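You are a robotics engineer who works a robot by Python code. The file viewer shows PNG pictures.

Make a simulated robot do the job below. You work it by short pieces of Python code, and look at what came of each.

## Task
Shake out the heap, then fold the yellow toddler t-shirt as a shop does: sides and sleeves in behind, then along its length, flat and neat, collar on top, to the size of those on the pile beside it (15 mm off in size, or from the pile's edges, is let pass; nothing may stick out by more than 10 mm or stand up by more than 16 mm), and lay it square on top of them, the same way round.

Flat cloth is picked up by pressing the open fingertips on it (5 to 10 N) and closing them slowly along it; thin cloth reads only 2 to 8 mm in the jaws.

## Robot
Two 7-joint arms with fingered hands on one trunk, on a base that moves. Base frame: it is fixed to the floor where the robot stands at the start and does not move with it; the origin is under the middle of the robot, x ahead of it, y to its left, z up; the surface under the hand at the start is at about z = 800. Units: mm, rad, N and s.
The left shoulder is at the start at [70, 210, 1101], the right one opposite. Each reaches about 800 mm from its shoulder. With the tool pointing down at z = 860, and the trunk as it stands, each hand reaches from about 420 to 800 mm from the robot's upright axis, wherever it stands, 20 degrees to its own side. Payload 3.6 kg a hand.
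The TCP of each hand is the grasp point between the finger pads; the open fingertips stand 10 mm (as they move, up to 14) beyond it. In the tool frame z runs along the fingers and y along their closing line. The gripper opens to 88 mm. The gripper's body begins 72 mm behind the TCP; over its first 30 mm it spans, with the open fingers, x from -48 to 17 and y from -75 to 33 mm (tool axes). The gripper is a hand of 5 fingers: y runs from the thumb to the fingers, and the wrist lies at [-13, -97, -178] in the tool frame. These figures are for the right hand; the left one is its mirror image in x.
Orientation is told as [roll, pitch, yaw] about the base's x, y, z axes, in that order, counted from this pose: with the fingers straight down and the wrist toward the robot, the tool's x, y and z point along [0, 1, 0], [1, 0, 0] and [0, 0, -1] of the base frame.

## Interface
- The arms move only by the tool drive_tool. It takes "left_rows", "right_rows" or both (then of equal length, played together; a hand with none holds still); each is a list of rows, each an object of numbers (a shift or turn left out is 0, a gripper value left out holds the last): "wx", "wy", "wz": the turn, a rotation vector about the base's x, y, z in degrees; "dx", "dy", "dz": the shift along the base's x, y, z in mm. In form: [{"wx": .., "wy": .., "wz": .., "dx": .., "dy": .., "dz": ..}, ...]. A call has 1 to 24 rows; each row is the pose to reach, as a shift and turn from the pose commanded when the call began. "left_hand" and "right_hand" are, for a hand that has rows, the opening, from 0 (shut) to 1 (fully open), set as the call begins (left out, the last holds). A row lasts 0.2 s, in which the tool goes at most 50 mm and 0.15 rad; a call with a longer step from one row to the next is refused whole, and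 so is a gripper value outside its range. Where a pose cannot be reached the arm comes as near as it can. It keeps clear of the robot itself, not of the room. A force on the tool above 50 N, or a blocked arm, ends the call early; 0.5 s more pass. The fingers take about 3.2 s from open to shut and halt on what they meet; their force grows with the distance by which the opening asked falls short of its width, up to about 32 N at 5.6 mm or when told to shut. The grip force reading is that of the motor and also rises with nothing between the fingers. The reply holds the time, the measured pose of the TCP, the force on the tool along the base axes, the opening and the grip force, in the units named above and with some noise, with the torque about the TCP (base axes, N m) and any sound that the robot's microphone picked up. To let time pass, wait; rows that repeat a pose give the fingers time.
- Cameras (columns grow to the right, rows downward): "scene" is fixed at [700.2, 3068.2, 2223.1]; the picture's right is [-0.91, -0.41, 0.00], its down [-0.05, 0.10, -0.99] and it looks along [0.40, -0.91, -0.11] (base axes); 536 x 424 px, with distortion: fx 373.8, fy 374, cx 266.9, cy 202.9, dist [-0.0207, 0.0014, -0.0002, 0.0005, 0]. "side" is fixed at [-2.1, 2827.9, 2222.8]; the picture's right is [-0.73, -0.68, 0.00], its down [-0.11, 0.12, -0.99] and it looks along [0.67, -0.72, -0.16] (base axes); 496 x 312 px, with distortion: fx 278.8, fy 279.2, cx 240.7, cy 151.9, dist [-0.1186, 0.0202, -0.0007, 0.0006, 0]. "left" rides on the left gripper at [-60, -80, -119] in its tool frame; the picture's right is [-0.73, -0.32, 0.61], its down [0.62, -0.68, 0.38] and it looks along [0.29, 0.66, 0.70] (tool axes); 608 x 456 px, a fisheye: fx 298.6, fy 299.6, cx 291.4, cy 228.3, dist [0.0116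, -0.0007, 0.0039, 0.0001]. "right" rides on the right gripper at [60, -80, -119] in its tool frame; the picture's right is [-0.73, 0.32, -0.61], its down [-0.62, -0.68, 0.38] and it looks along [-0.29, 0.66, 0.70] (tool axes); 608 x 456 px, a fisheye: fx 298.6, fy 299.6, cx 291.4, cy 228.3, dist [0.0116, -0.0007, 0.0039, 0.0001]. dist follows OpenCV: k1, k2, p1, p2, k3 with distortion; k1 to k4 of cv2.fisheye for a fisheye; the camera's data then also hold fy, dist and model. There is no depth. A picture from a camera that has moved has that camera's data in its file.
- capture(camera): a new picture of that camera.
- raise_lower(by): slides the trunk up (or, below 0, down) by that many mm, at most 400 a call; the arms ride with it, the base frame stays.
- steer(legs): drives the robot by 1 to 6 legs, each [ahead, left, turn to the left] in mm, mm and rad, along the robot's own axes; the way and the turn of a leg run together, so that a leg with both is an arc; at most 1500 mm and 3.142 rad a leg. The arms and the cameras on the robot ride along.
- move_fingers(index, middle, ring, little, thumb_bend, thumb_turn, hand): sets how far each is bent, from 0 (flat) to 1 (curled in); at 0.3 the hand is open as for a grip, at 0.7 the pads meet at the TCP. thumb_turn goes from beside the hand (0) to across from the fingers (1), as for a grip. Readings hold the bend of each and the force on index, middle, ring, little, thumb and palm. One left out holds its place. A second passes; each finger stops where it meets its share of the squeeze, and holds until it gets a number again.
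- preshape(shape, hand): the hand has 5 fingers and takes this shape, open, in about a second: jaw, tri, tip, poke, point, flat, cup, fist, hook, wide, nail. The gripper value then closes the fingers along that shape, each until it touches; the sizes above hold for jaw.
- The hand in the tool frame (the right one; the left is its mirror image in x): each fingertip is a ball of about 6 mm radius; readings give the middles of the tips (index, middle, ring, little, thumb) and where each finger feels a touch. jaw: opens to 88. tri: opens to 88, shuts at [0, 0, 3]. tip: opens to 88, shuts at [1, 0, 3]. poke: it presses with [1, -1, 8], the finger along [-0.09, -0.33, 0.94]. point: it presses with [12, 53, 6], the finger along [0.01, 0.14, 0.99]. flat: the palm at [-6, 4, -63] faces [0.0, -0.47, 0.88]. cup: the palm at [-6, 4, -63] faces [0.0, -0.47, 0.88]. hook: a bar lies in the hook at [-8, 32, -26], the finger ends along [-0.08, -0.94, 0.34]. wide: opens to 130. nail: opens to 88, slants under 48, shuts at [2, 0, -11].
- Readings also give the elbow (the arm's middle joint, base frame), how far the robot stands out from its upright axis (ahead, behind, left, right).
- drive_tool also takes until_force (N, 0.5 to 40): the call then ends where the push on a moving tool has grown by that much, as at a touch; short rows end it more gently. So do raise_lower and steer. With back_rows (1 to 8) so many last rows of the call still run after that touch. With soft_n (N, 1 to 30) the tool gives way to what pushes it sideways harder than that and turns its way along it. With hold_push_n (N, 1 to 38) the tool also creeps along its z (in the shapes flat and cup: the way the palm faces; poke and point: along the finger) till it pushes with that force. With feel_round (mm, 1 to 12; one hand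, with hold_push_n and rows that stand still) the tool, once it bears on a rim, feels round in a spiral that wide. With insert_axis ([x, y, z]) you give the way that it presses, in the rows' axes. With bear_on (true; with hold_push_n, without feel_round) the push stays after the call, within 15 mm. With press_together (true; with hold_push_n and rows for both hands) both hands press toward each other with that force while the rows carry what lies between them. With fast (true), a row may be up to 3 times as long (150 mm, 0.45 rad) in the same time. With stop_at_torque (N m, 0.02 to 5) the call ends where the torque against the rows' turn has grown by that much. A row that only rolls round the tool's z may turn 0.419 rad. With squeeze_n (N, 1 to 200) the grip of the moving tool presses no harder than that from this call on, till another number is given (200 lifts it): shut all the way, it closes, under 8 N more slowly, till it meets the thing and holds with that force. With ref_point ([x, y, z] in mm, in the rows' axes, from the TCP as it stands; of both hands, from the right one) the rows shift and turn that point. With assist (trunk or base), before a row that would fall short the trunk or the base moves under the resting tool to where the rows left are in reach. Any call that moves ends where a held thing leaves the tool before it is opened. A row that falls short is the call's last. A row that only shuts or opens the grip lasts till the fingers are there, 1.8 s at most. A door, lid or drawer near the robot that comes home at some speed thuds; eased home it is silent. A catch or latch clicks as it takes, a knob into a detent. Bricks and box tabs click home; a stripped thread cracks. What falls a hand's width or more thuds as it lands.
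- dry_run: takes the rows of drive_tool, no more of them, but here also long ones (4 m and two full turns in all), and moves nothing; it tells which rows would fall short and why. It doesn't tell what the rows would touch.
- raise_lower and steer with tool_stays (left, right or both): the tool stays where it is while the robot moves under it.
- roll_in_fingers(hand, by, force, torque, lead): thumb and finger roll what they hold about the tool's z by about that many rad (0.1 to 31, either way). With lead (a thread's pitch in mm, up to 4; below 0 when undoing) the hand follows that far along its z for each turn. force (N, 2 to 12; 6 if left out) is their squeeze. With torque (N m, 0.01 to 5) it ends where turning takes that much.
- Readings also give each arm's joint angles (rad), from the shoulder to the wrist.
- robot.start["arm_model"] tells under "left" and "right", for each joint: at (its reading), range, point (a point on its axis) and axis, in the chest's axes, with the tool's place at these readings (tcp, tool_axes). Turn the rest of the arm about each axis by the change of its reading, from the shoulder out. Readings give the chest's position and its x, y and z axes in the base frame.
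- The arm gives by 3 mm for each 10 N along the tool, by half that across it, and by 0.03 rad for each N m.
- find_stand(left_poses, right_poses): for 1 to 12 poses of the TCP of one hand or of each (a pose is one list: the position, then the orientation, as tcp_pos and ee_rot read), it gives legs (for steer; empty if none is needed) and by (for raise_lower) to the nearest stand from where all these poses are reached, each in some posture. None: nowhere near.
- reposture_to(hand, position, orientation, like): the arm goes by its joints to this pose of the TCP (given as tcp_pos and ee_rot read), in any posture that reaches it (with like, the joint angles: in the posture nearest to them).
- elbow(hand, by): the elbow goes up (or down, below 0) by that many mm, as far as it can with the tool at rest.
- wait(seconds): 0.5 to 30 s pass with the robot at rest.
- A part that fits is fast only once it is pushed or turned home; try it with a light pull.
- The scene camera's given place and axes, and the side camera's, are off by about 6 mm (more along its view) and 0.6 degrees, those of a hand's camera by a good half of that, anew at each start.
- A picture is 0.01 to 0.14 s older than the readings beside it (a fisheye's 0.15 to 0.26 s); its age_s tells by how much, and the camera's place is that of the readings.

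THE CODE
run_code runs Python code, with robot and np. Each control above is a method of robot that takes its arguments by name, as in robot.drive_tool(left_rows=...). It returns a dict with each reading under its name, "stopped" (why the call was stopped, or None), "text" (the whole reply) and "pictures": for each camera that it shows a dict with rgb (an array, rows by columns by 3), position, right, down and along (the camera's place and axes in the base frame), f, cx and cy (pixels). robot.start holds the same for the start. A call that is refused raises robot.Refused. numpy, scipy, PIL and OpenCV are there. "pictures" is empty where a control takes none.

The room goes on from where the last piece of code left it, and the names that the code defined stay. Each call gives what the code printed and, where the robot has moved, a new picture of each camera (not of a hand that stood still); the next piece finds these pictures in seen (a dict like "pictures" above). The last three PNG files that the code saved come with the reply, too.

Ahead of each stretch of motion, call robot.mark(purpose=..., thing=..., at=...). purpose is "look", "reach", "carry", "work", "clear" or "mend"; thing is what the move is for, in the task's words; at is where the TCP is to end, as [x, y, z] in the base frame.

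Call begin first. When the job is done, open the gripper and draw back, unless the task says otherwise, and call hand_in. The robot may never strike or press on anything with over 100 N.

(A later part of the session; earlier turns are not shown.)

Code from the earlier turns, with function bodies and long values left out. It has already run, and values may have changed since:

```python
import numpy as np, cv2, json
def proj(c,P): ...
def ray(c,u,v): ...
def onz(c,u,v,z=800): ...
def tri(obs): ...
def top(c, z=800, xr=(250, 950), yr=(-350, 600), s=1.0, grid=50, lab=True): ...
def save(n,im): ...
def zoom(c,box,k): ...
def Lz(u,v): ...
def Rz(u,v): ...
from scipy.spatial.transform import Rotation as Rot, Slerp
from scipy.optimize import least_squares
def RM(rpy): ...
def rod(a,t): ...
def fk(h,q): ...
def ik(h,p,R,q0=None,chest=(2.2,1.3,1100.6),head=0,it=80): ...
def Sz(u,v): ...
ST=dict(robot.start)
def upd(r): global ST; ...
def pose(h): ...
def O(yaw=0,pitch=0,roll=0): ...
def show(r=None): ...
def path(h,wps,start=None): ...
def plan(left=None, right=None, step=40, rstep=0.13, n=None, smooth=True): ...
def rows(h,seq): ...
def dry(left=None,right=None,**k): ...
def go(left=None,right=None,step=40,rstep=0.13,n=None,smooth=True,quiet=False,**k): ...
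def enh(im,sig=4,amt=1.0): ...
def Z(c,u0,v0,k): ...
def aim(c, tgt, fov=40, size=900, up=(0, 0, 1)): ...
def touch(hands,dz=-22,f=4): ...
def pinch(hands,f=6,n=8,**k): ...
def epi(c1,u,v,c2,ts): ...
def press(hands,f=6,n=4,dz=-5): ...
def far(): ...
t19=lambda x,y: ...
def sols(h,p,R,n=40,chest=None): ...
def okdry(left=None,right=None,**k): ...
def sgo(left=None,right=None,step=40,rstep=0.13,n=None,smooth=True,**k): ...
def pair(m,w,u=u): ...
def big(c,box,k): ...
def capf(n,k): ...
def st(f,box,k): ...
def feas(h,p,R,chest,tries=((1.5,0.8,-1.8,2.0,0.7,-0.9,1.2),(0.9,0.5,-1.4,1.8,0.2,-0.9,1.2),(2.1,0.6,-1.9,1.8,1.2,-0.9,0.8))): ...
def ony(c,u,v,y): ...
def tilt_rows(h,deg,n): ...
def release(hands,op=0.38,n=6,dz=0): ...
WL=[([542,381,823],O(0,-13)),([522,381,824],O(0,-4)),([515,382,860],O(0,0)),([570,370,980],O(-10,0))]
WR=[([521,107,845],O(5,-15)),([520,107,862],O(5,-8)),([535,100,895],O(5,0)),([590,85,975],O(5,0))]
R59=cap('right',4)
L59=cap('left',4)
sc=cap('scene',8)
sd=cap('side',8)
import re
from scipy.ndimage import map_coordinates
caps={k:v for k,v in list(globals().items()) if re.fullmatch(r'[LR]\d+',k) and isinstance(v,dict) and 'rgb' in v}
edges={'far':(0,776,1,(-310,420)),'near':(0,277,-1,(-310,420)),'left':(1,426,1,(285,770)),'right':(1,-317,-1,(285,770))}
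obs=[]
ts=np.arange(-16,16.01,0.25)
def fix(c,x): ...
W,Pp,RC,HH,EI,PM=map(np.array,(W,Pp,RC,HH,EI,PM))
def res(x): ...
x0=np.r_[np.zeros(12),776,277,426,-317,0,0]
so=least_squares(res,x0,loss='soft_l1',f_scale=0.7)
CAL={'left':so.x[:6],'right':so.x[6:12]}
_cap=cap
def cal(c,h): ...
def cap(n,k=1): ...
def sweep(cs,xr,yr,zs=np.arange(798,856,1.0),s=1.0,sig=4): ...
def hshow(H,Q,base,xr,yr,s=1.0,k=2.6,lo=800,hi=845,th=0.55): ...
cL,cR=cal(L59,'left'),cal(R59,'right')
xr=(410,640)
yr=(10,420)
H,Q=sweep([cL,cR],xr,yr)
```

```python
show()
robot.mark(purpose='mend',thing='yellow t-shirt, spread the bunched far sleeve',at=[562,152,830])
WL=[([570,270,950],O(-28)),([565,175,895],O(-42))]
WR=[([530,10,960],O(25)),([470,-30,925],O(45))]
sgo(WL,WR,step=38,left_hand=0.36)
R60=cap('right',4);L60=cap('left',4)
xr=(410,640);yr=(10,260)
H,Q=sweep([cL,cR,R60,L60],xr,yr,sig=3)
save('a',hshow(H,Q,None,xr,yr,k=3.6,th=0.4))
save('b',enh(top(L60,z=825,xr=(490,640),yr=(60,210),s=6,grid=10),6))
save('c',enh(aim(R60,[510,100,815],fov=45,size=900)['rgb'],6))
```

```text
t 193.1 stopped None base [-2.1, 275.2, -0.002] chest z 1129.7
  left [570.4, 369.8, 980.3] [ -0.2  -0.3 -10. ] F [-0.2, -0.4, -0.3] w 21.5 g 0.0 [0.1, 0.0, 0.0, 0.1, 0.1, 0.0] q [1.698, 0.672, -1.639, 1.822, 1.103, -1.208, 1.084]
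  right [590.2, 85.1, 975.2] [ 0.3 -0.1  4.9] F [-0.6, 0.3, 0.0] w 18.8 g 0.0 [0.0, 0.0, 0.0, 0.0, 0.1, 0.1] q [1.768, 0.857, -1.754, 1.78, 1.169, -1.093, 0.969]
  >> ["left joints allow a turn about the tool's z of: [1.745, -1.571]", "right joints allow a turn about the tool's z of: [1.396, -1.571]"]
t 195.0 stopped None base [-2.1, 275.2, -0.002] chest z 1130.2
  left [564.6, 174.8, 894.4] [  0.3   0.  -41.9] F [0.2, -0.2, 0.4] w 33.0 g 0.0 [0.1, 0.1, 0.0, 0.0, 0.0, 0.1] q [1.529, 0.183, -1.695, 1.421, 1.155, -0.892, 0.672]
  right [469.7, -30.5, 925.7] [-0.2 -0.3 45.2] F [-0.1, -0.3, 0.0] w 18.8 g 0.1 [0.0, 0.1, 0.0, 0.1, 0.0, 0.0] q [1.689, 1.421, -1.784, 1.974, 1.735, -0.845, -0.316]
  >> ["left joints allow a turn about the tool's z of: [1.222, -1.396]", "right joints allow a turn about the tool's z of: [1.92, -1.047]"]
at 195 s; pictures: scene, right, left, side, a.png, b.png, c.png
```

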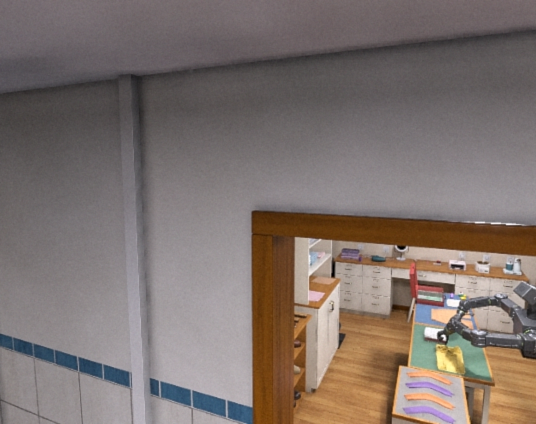

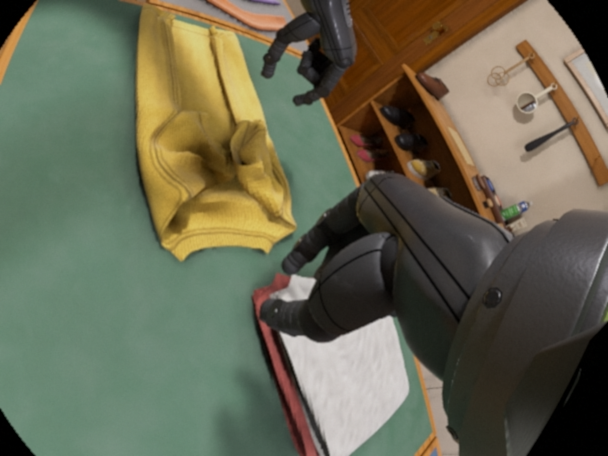

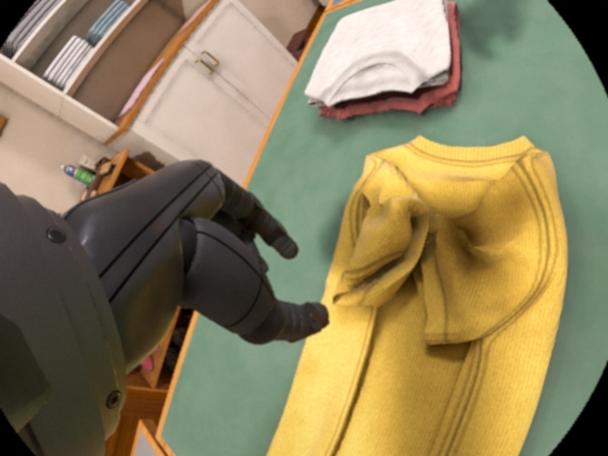

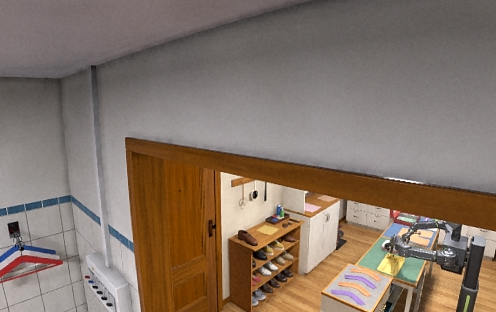

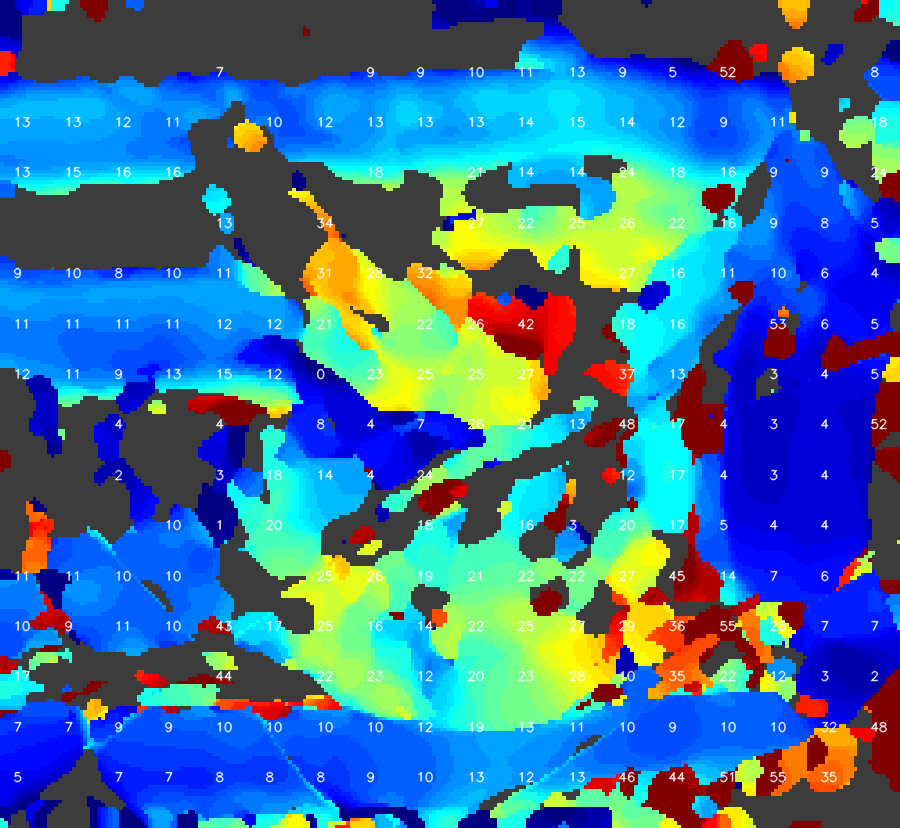

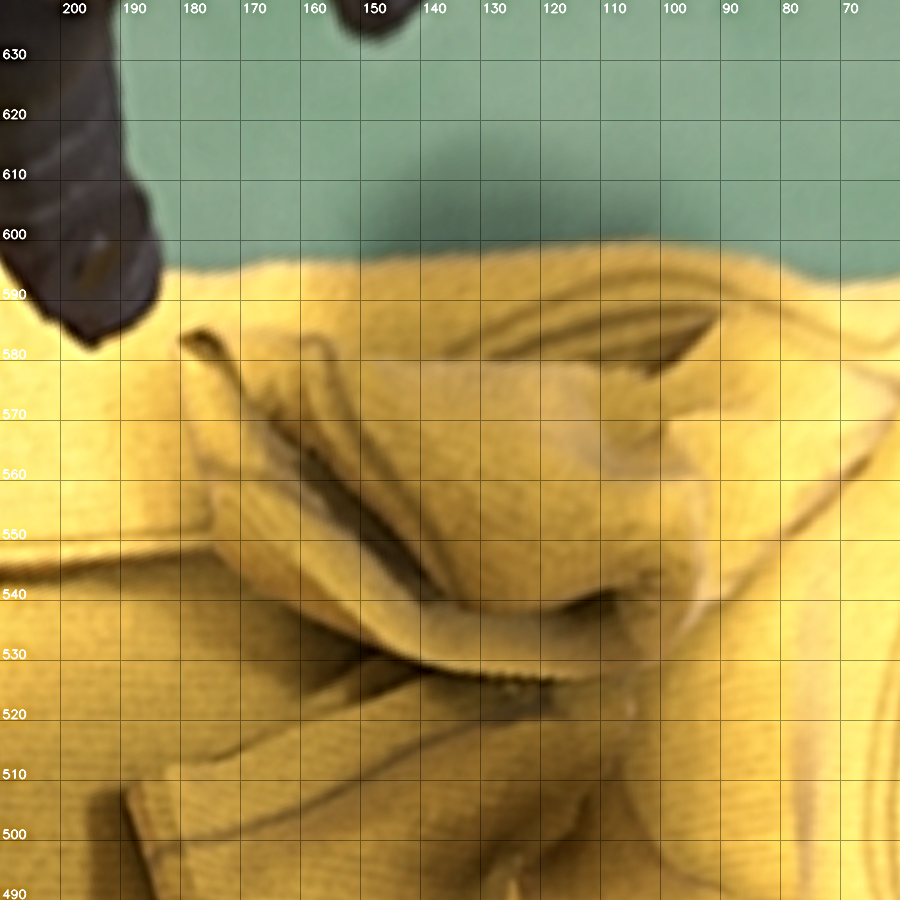

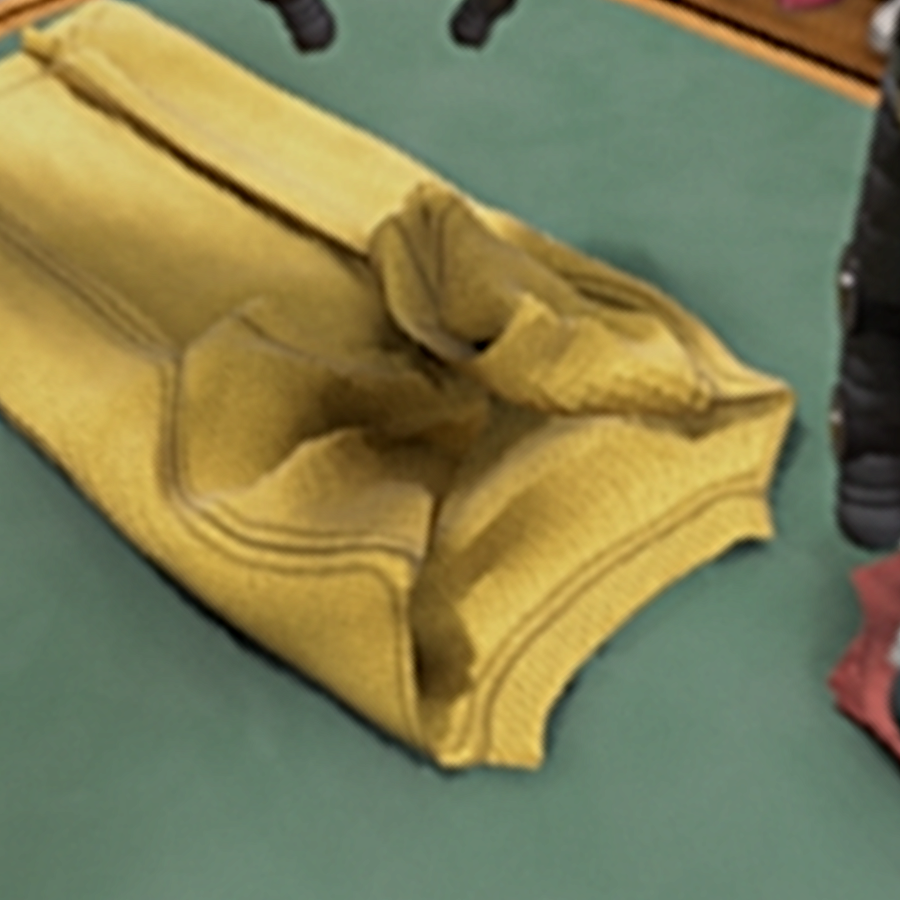

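```python
sgo(left=[([572,168,855],O(-44,-2)),([572,167,827],O(-44,-2))],step=16,left_hand=0.3,quiet=True)
L61=cap('left',1)
upd(robot.drive_tool(left_rows=[dict(dz=0)]*7,left_hand=0,squeeze_n=12)); show(); print(ST['left_fingertips'])
sgo(left=[([560,170,848],O(-42,-4)),([538,172,848],O(-40,-8))],step=12)
L62=cap('left',2);R62=cap('right',2)
save('a',np.hstack([enh(aim(L61,[572,167,825],fov=40,size=600)['rgb']),enh(aim(L62,[550,140,825],fov=55,size=600)['rgb'])]))
save('c',enh(aim(R62,[540,130,820],fov=35,size=900)['rgb'],6))
```

```text
t 199.9 stopped None base [-2.1, 275.2, -0.002] chest z 1130.1
  left [572.4, 167.2, 827.0] [ -0.1  -1.9 -44.1] F [0.1, -0.3, 0.9] w 0.0 g 11.8 [0.0, 0.0, 0.0, 0.1, 0.0, 0.1] q [1.388, 0.145, -1.724, 1.304, 1.059, -0.75, 0.616]
  right [469.8, -31.0, 925.5] [-0.1 -0.3 45.1] F [-0.4, 0.0, -0.1] w 18.8 g 0.1 [0.1, 0.0, 0.0, 0.0, 0.1, 0.0] q [1.689, 1.421, -1.784, 1.972, 1.735, -0.846, -0.316]
  >> ["left joints allow a turn about the tool's z of: [1.047, -1.571]"]
[[-0.7, 3.8, 4.1], [6.0, -2.3, -49.0], [20.6, -4.3, -54.7], [30.9, -5.5, -58.8], [1.1, -7.8, 3.4]]
t 201.3 stopped None base [-2.2, 275.2, -0.002] chest z 1131.0
  left [538.2, 172.3, 848.8] [  0.   -8.2 -39.8] F [0.1, 0.1, 0.0] w 0.0 g 12.0 [0.0, 0.1, 0.0, 0.0, 0.1, 0.0] q [1.379, 0.258, -1.709, 1.606, 0.73, -0.84, 0.986]
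  right [469.8, -31.0, 925.4] [-0.1 -0.3 45.1] F [-0.1, -0.3, -0.1] w 18.8 g 0.0 [0.0, 0.0, 0.0, 0.1, 0.1, 0.2] q [1.688, 1.421, -1.785, 1.972, 1.735, -0.843, -0.318]
  >> ["left joints allow a turn about the tool's z of: [0.349, -1.745]"]
at 201 s; pictures: scene, left, side, a.png, c.png
```

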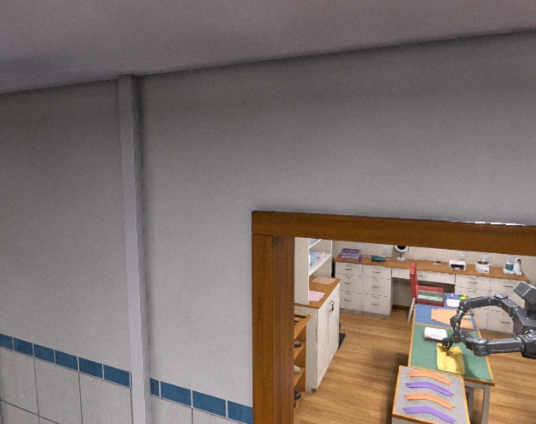

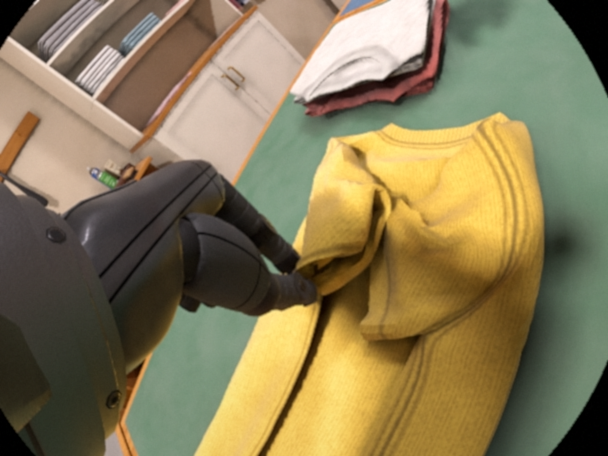

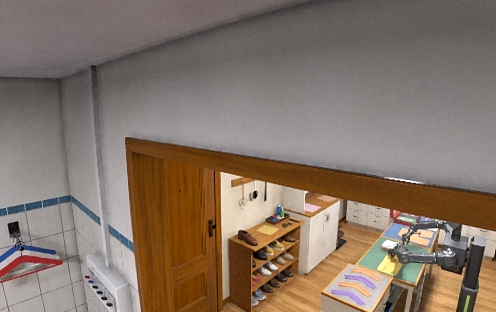

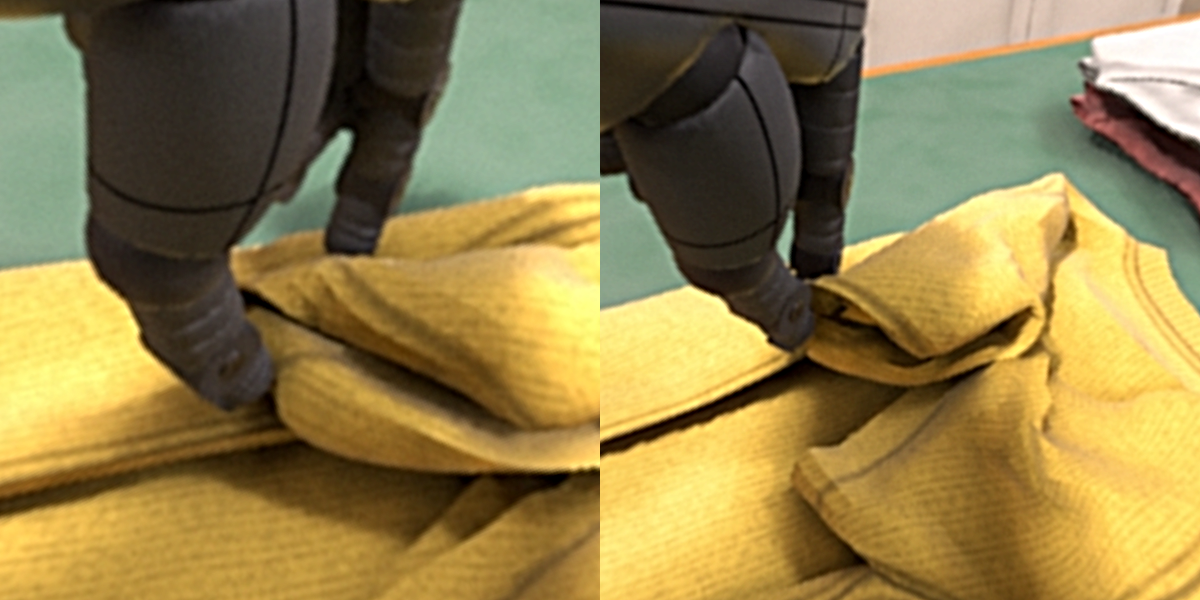

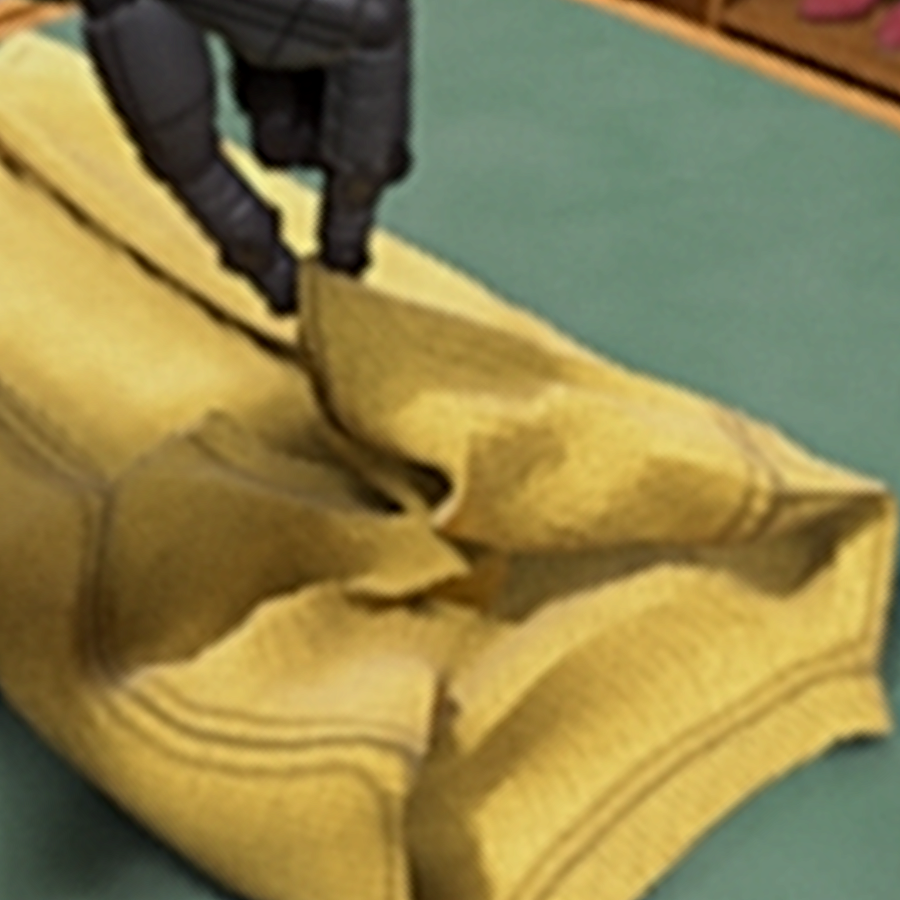

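```python
show()
cl=cap('left',4); cr=cap('right',4); cs=cap('scene',6)
save('a.png',cl['rgb']); save('b.png',cr['rgb']); save('c.png',big(cs,(415,325,490,382),10))
import inspect
```

```text
t 201.3 stopped None base [-2.2, 275.2, -0.002] chest z 1131.0
  left [538.2, 172.3, 848.8] [  0.   -8.2 -39.8] F [0.1, 0.1, 0.0] w 0.0 g 12.0 [0.0, 0.1, 0.0, 0.0, 0.1, 0.0] q [1.379, 0.258, -1.709, 1.606, 0.73, -0.84, 0.986]
  right [469.8, -31.0, 925.4] [-0.1 -0.3 45.1] F [-0.1, -0.3, -0.1] w 18.8 g 0.0 [0.0, 0.0, 0.0, 0.1, 0.1, 0.2] q [1.688, 1.421, -1.785, 1.972, 1.735, -0.843, -0.318]
  >> ["left joints allow a turn about the tool's z of: [0.349, -1.745]"]
at 201 s; pictures: a.png.png, b.png.png, c.png.png
```

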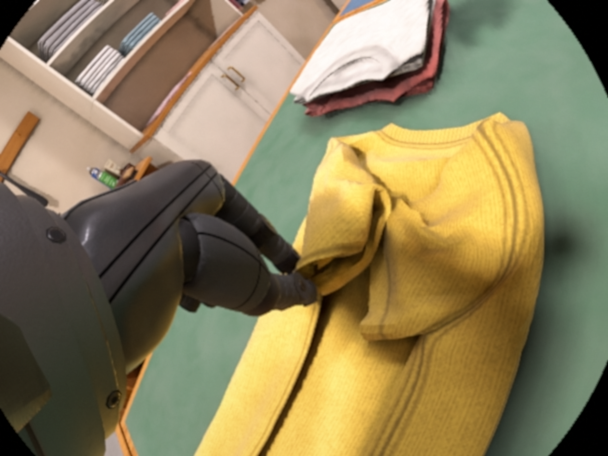

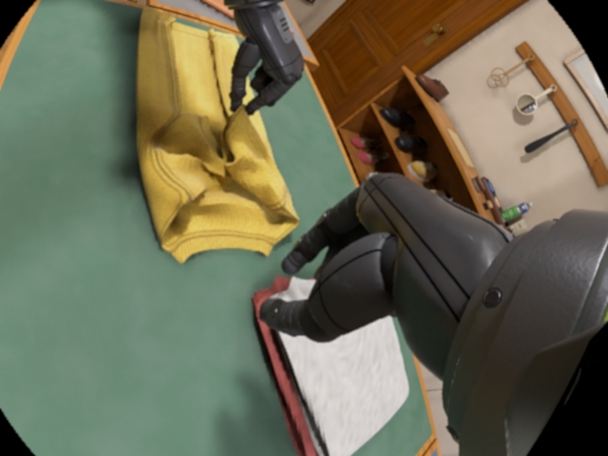

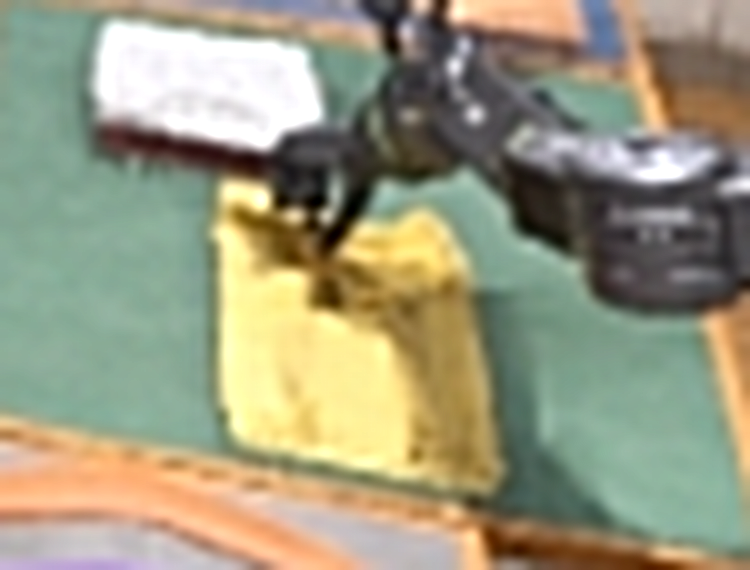

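```python
save('a.png',enh(aim(cl,(535,120,820),fov=55,size=1000)['rgb'])); save('b.png',enh(aim(cr,(530,110,820),fov=45,size=1000)['rgb']))
xr=(400,640);yr=(0,260)
save('c.png',np.hstack([top(cl,z=820,xr=xr,yr=yr,s=2.6),top(cr,z=820,xr=xr,yr=yr,s=2.6)]))
print(cl['position'],cr['position'])
```

```text
[426.  191.  953.8] [ 365.6  -45.  1046.9]
at 201 s; pictures: a.png.png, b.png.png, c.png.png
```

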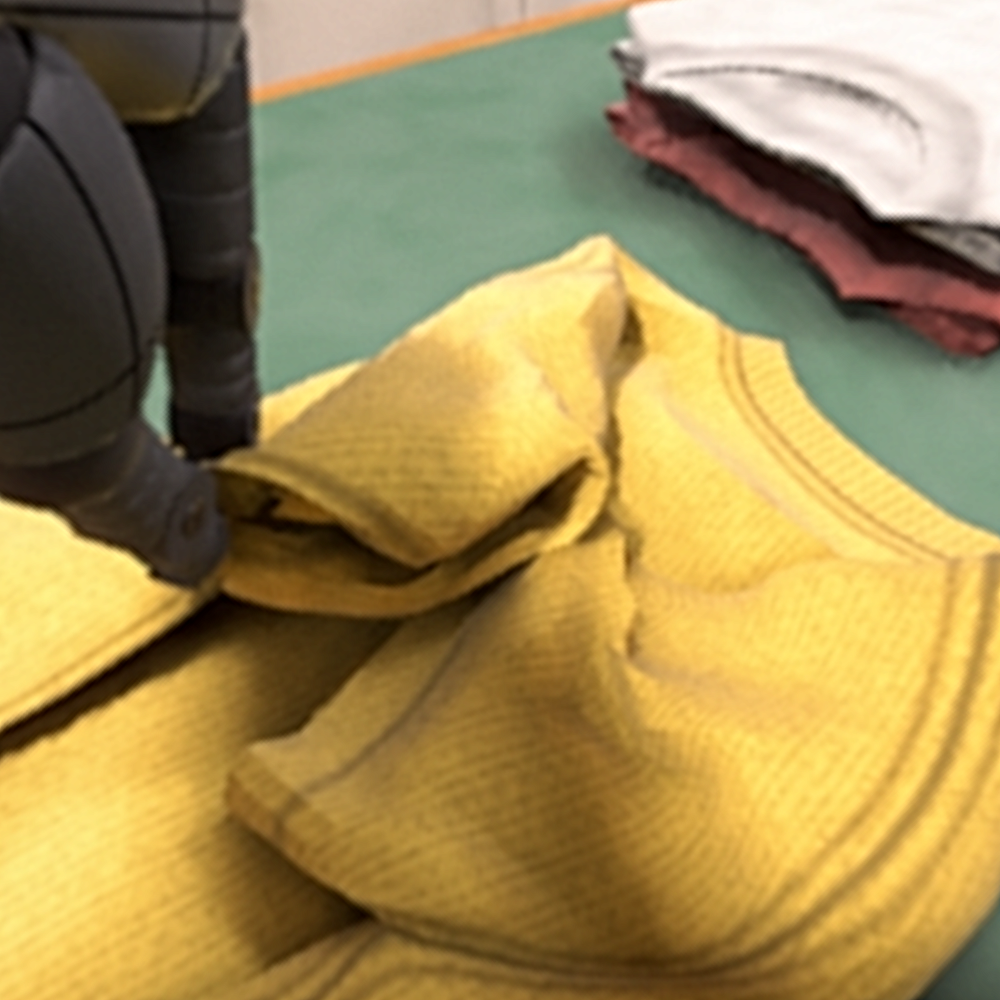

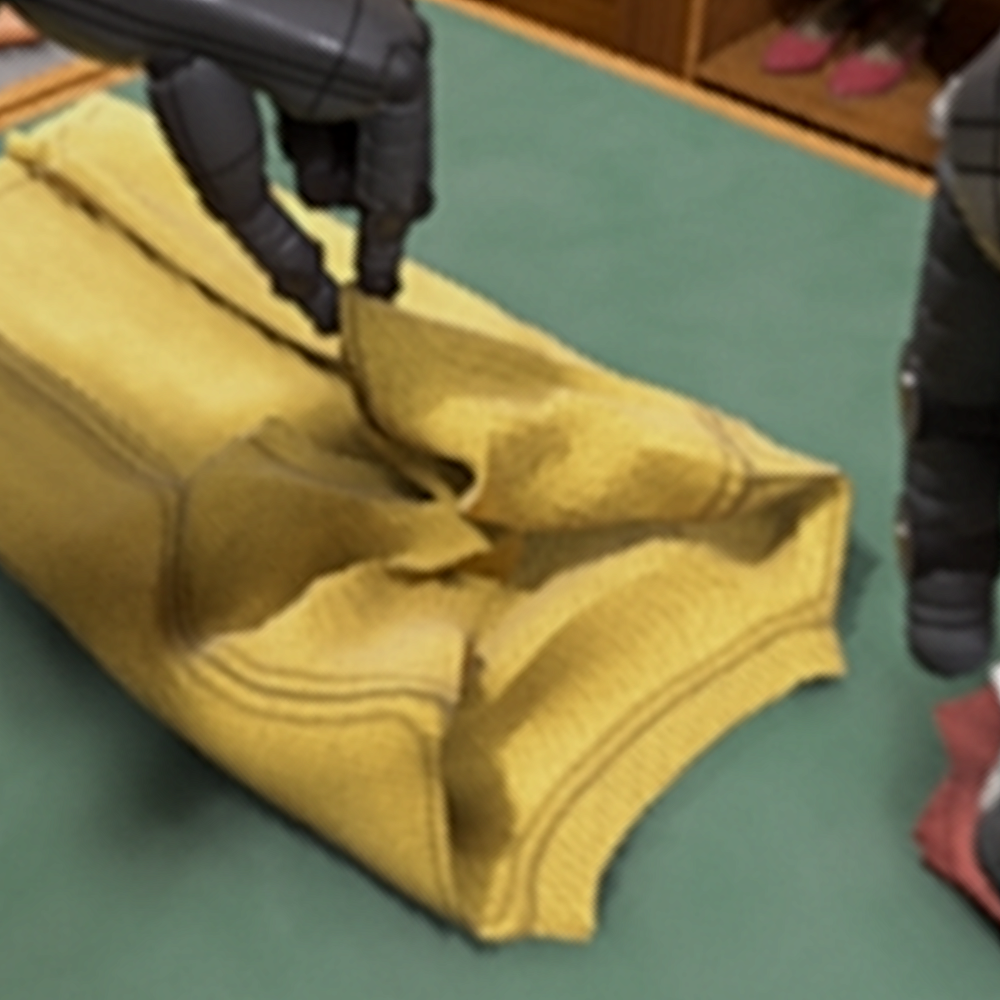

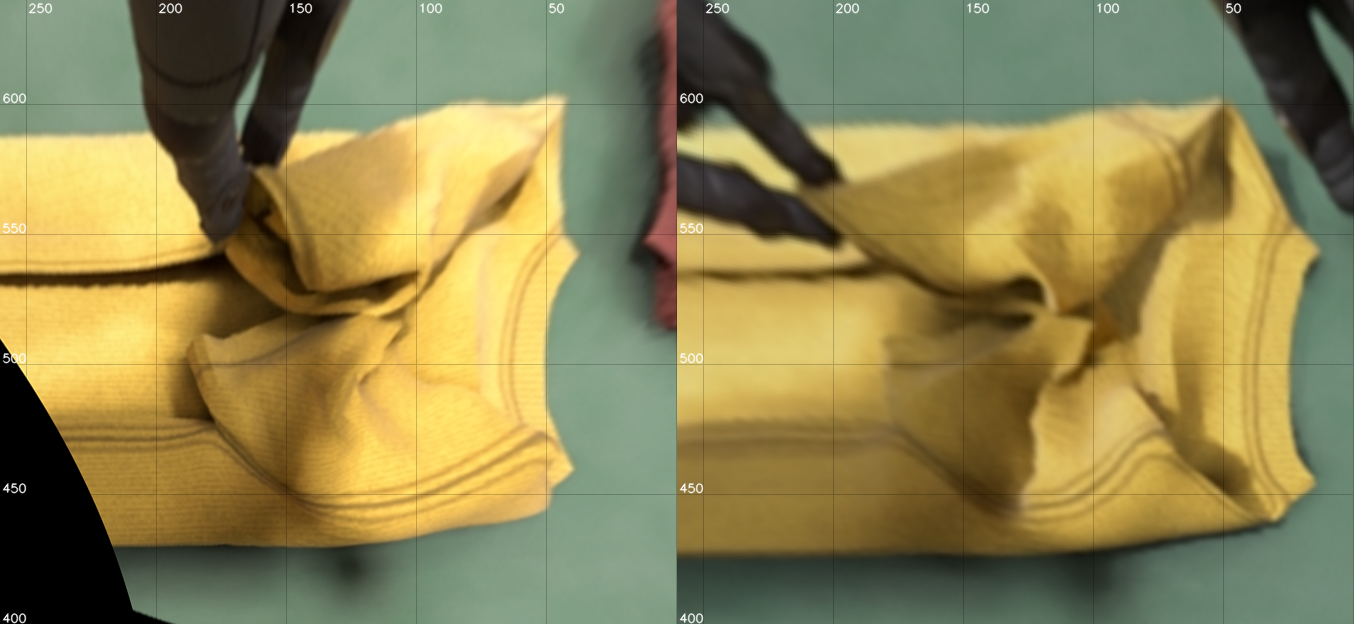

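```python
robot.mark(purpose='work',thing='far sleeve of the yellow t-shirt',at=[514,188,824])
sgo(left=[([522,180,848],O(-40,-8)),([514,188,826],O(-40,-8))],step=14)
cl=cap('left',4); cr=cap('right',4)
save('a.png',enh(aim(cl,(535,120,820),fov=60,size=900)['rgb'])); save('b.png',enh(aim(cr,(530,110,820),fov=45,size=900)['rgb']))
save('c.png',np.hstack([top(cl,z=820,xr=xr,yr=yr,s=2.6),top(cr,z=820,xr=xr,yr=yr,s=2.6)]))
```

```text
t 202.6 stopped None base [-2.1, 275.2, -0.002] chest z 1131.0
  left [513.3, 188.0, 825.7] [  0.1  -7.7 -40.4] F [0.4, -0.6, 0.2] w 0.0 g 11.9 [0.0, 0.0, 0.1, 0.0, 0.1, 0.0] q [1.321, 0.319, -1.721, 1.707, 0.632, -0.864, 1.035]
  right [469.8, -30.9, 925.5] [-0.1 -0.3 45.1] F [-0.6, -0.1, 0.1] w 18.8 g 0.0 [0.0, 0.0, 0.0, 0.0, 0.0, 0.0] q [1.688, 1.421, -1.785, 1.972, 1.735, -0.843, -0.318]
  >> ["left joints allow a turn about the tool's z of: [0.524, -1.92]"]
at 203 s; pictures: scene, left, side, a.png.png, b.png.png, c.png.png
```

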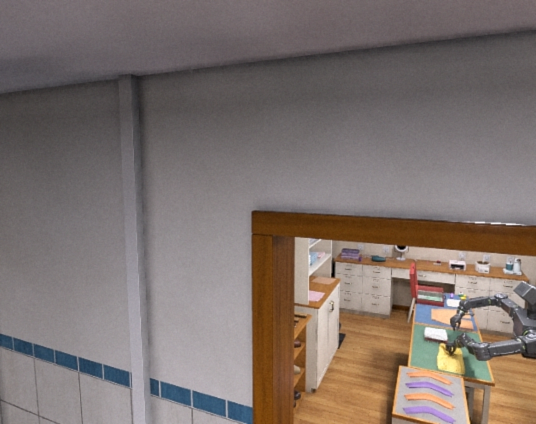

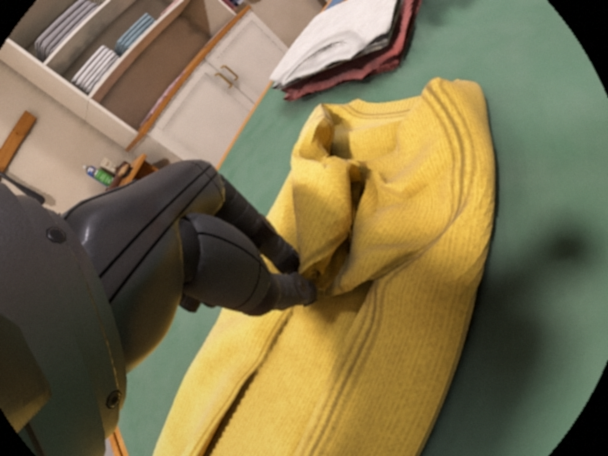

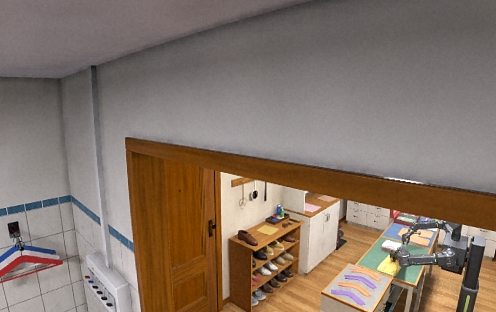

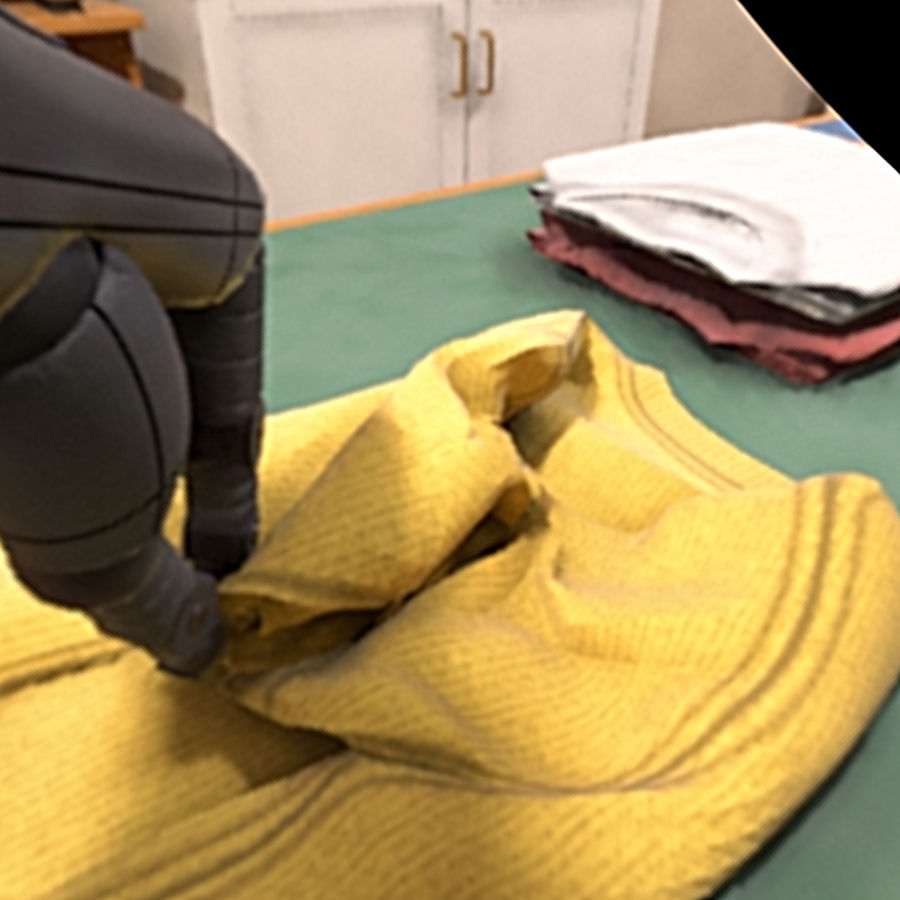

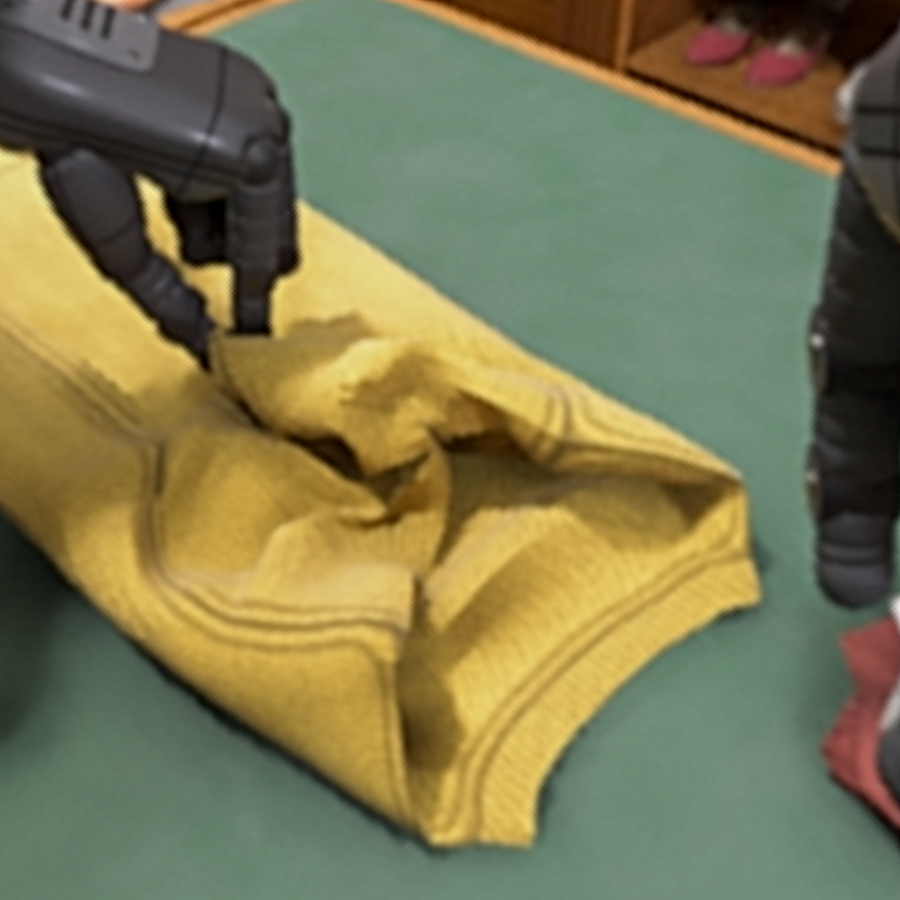

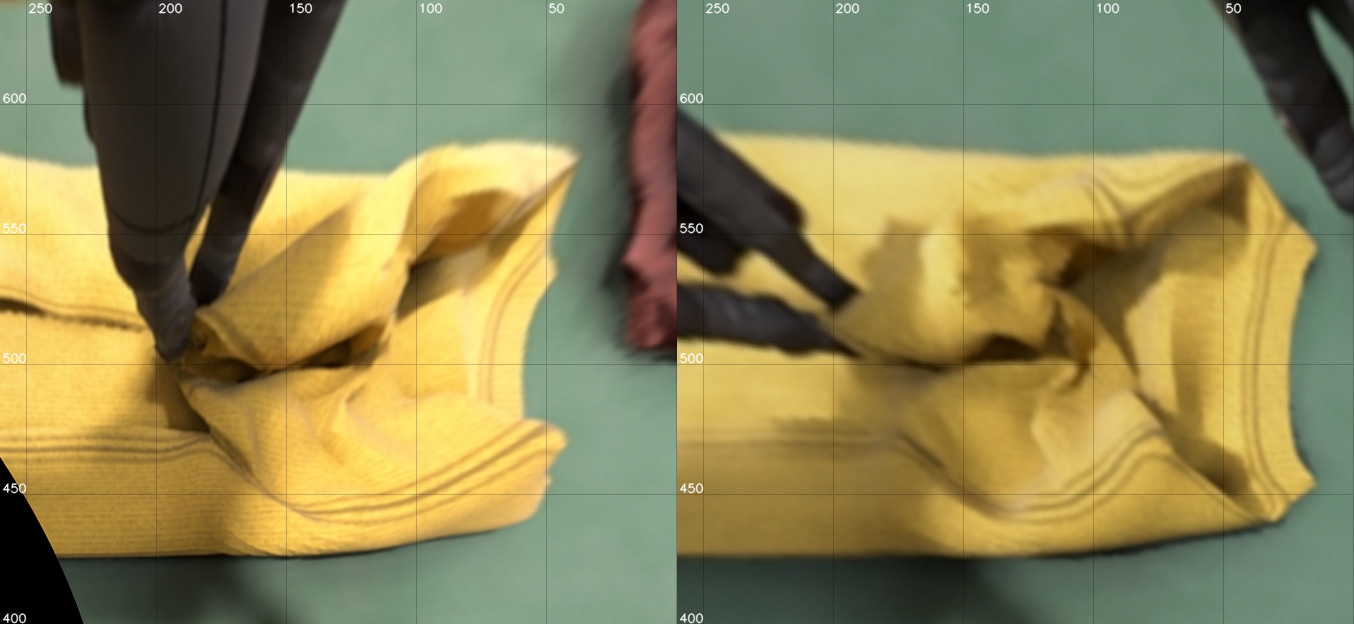

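```python
robot.mark(purpose='mend',thing='far sleeve of the yellow t-shirt',at=[538,186,825])
sgo(left=[([526,187,831],O(-40,-8)),([539,186,826],O(-40,-8))],step=10)
cl=cap('left',4); cr=cap('right',4)
save('a.png',enh(aim(cl,(535,120,820),fov=60,size=900)['rgb'])); save('b.png',enh(aim(cr,(530,110,820),fov=45,size=900)['rgb']))
save('c.png',np.hstack([top(cl,z=810,xr=xr,yr=yr,s=2.6),top(cr,z=810,xr=xr,yr=yr,s=2.6)]))
```

```text
t 203.7 stopped None base [-2.2, 275.2, -0.002] chest z 1130.3
  left [539.0, 186.3, 826.3] [ -0.1  -8.1 -39.9] F [-0.1, -0.7, 0.1] w 0.0 g 11.9 [0.0, 0.0, 0.0, 0.1, 0.1, 0.0] q [1.347, 0.29, -1.733, 1.604, 0.691, -0.796, 0.991]
  right [469.8, -31.0, 925.4] [-0.1 -0.3 45.1] F [-0.4, 0.1, 0.3] w 18.8 g 0.0 [0.1, 0.0, 0.0, 0.0, 0.1, 0.0] q [1.689, 1.421, -1.784, 1.972, 1.737, -0.845, -0.318]
  >> ["left joints allow a turn about the tool's z of: [0.349, -1.745]"]
at 204 s; pictures: scene, left, side, a.png.png, b.png.png, c.png.png
```

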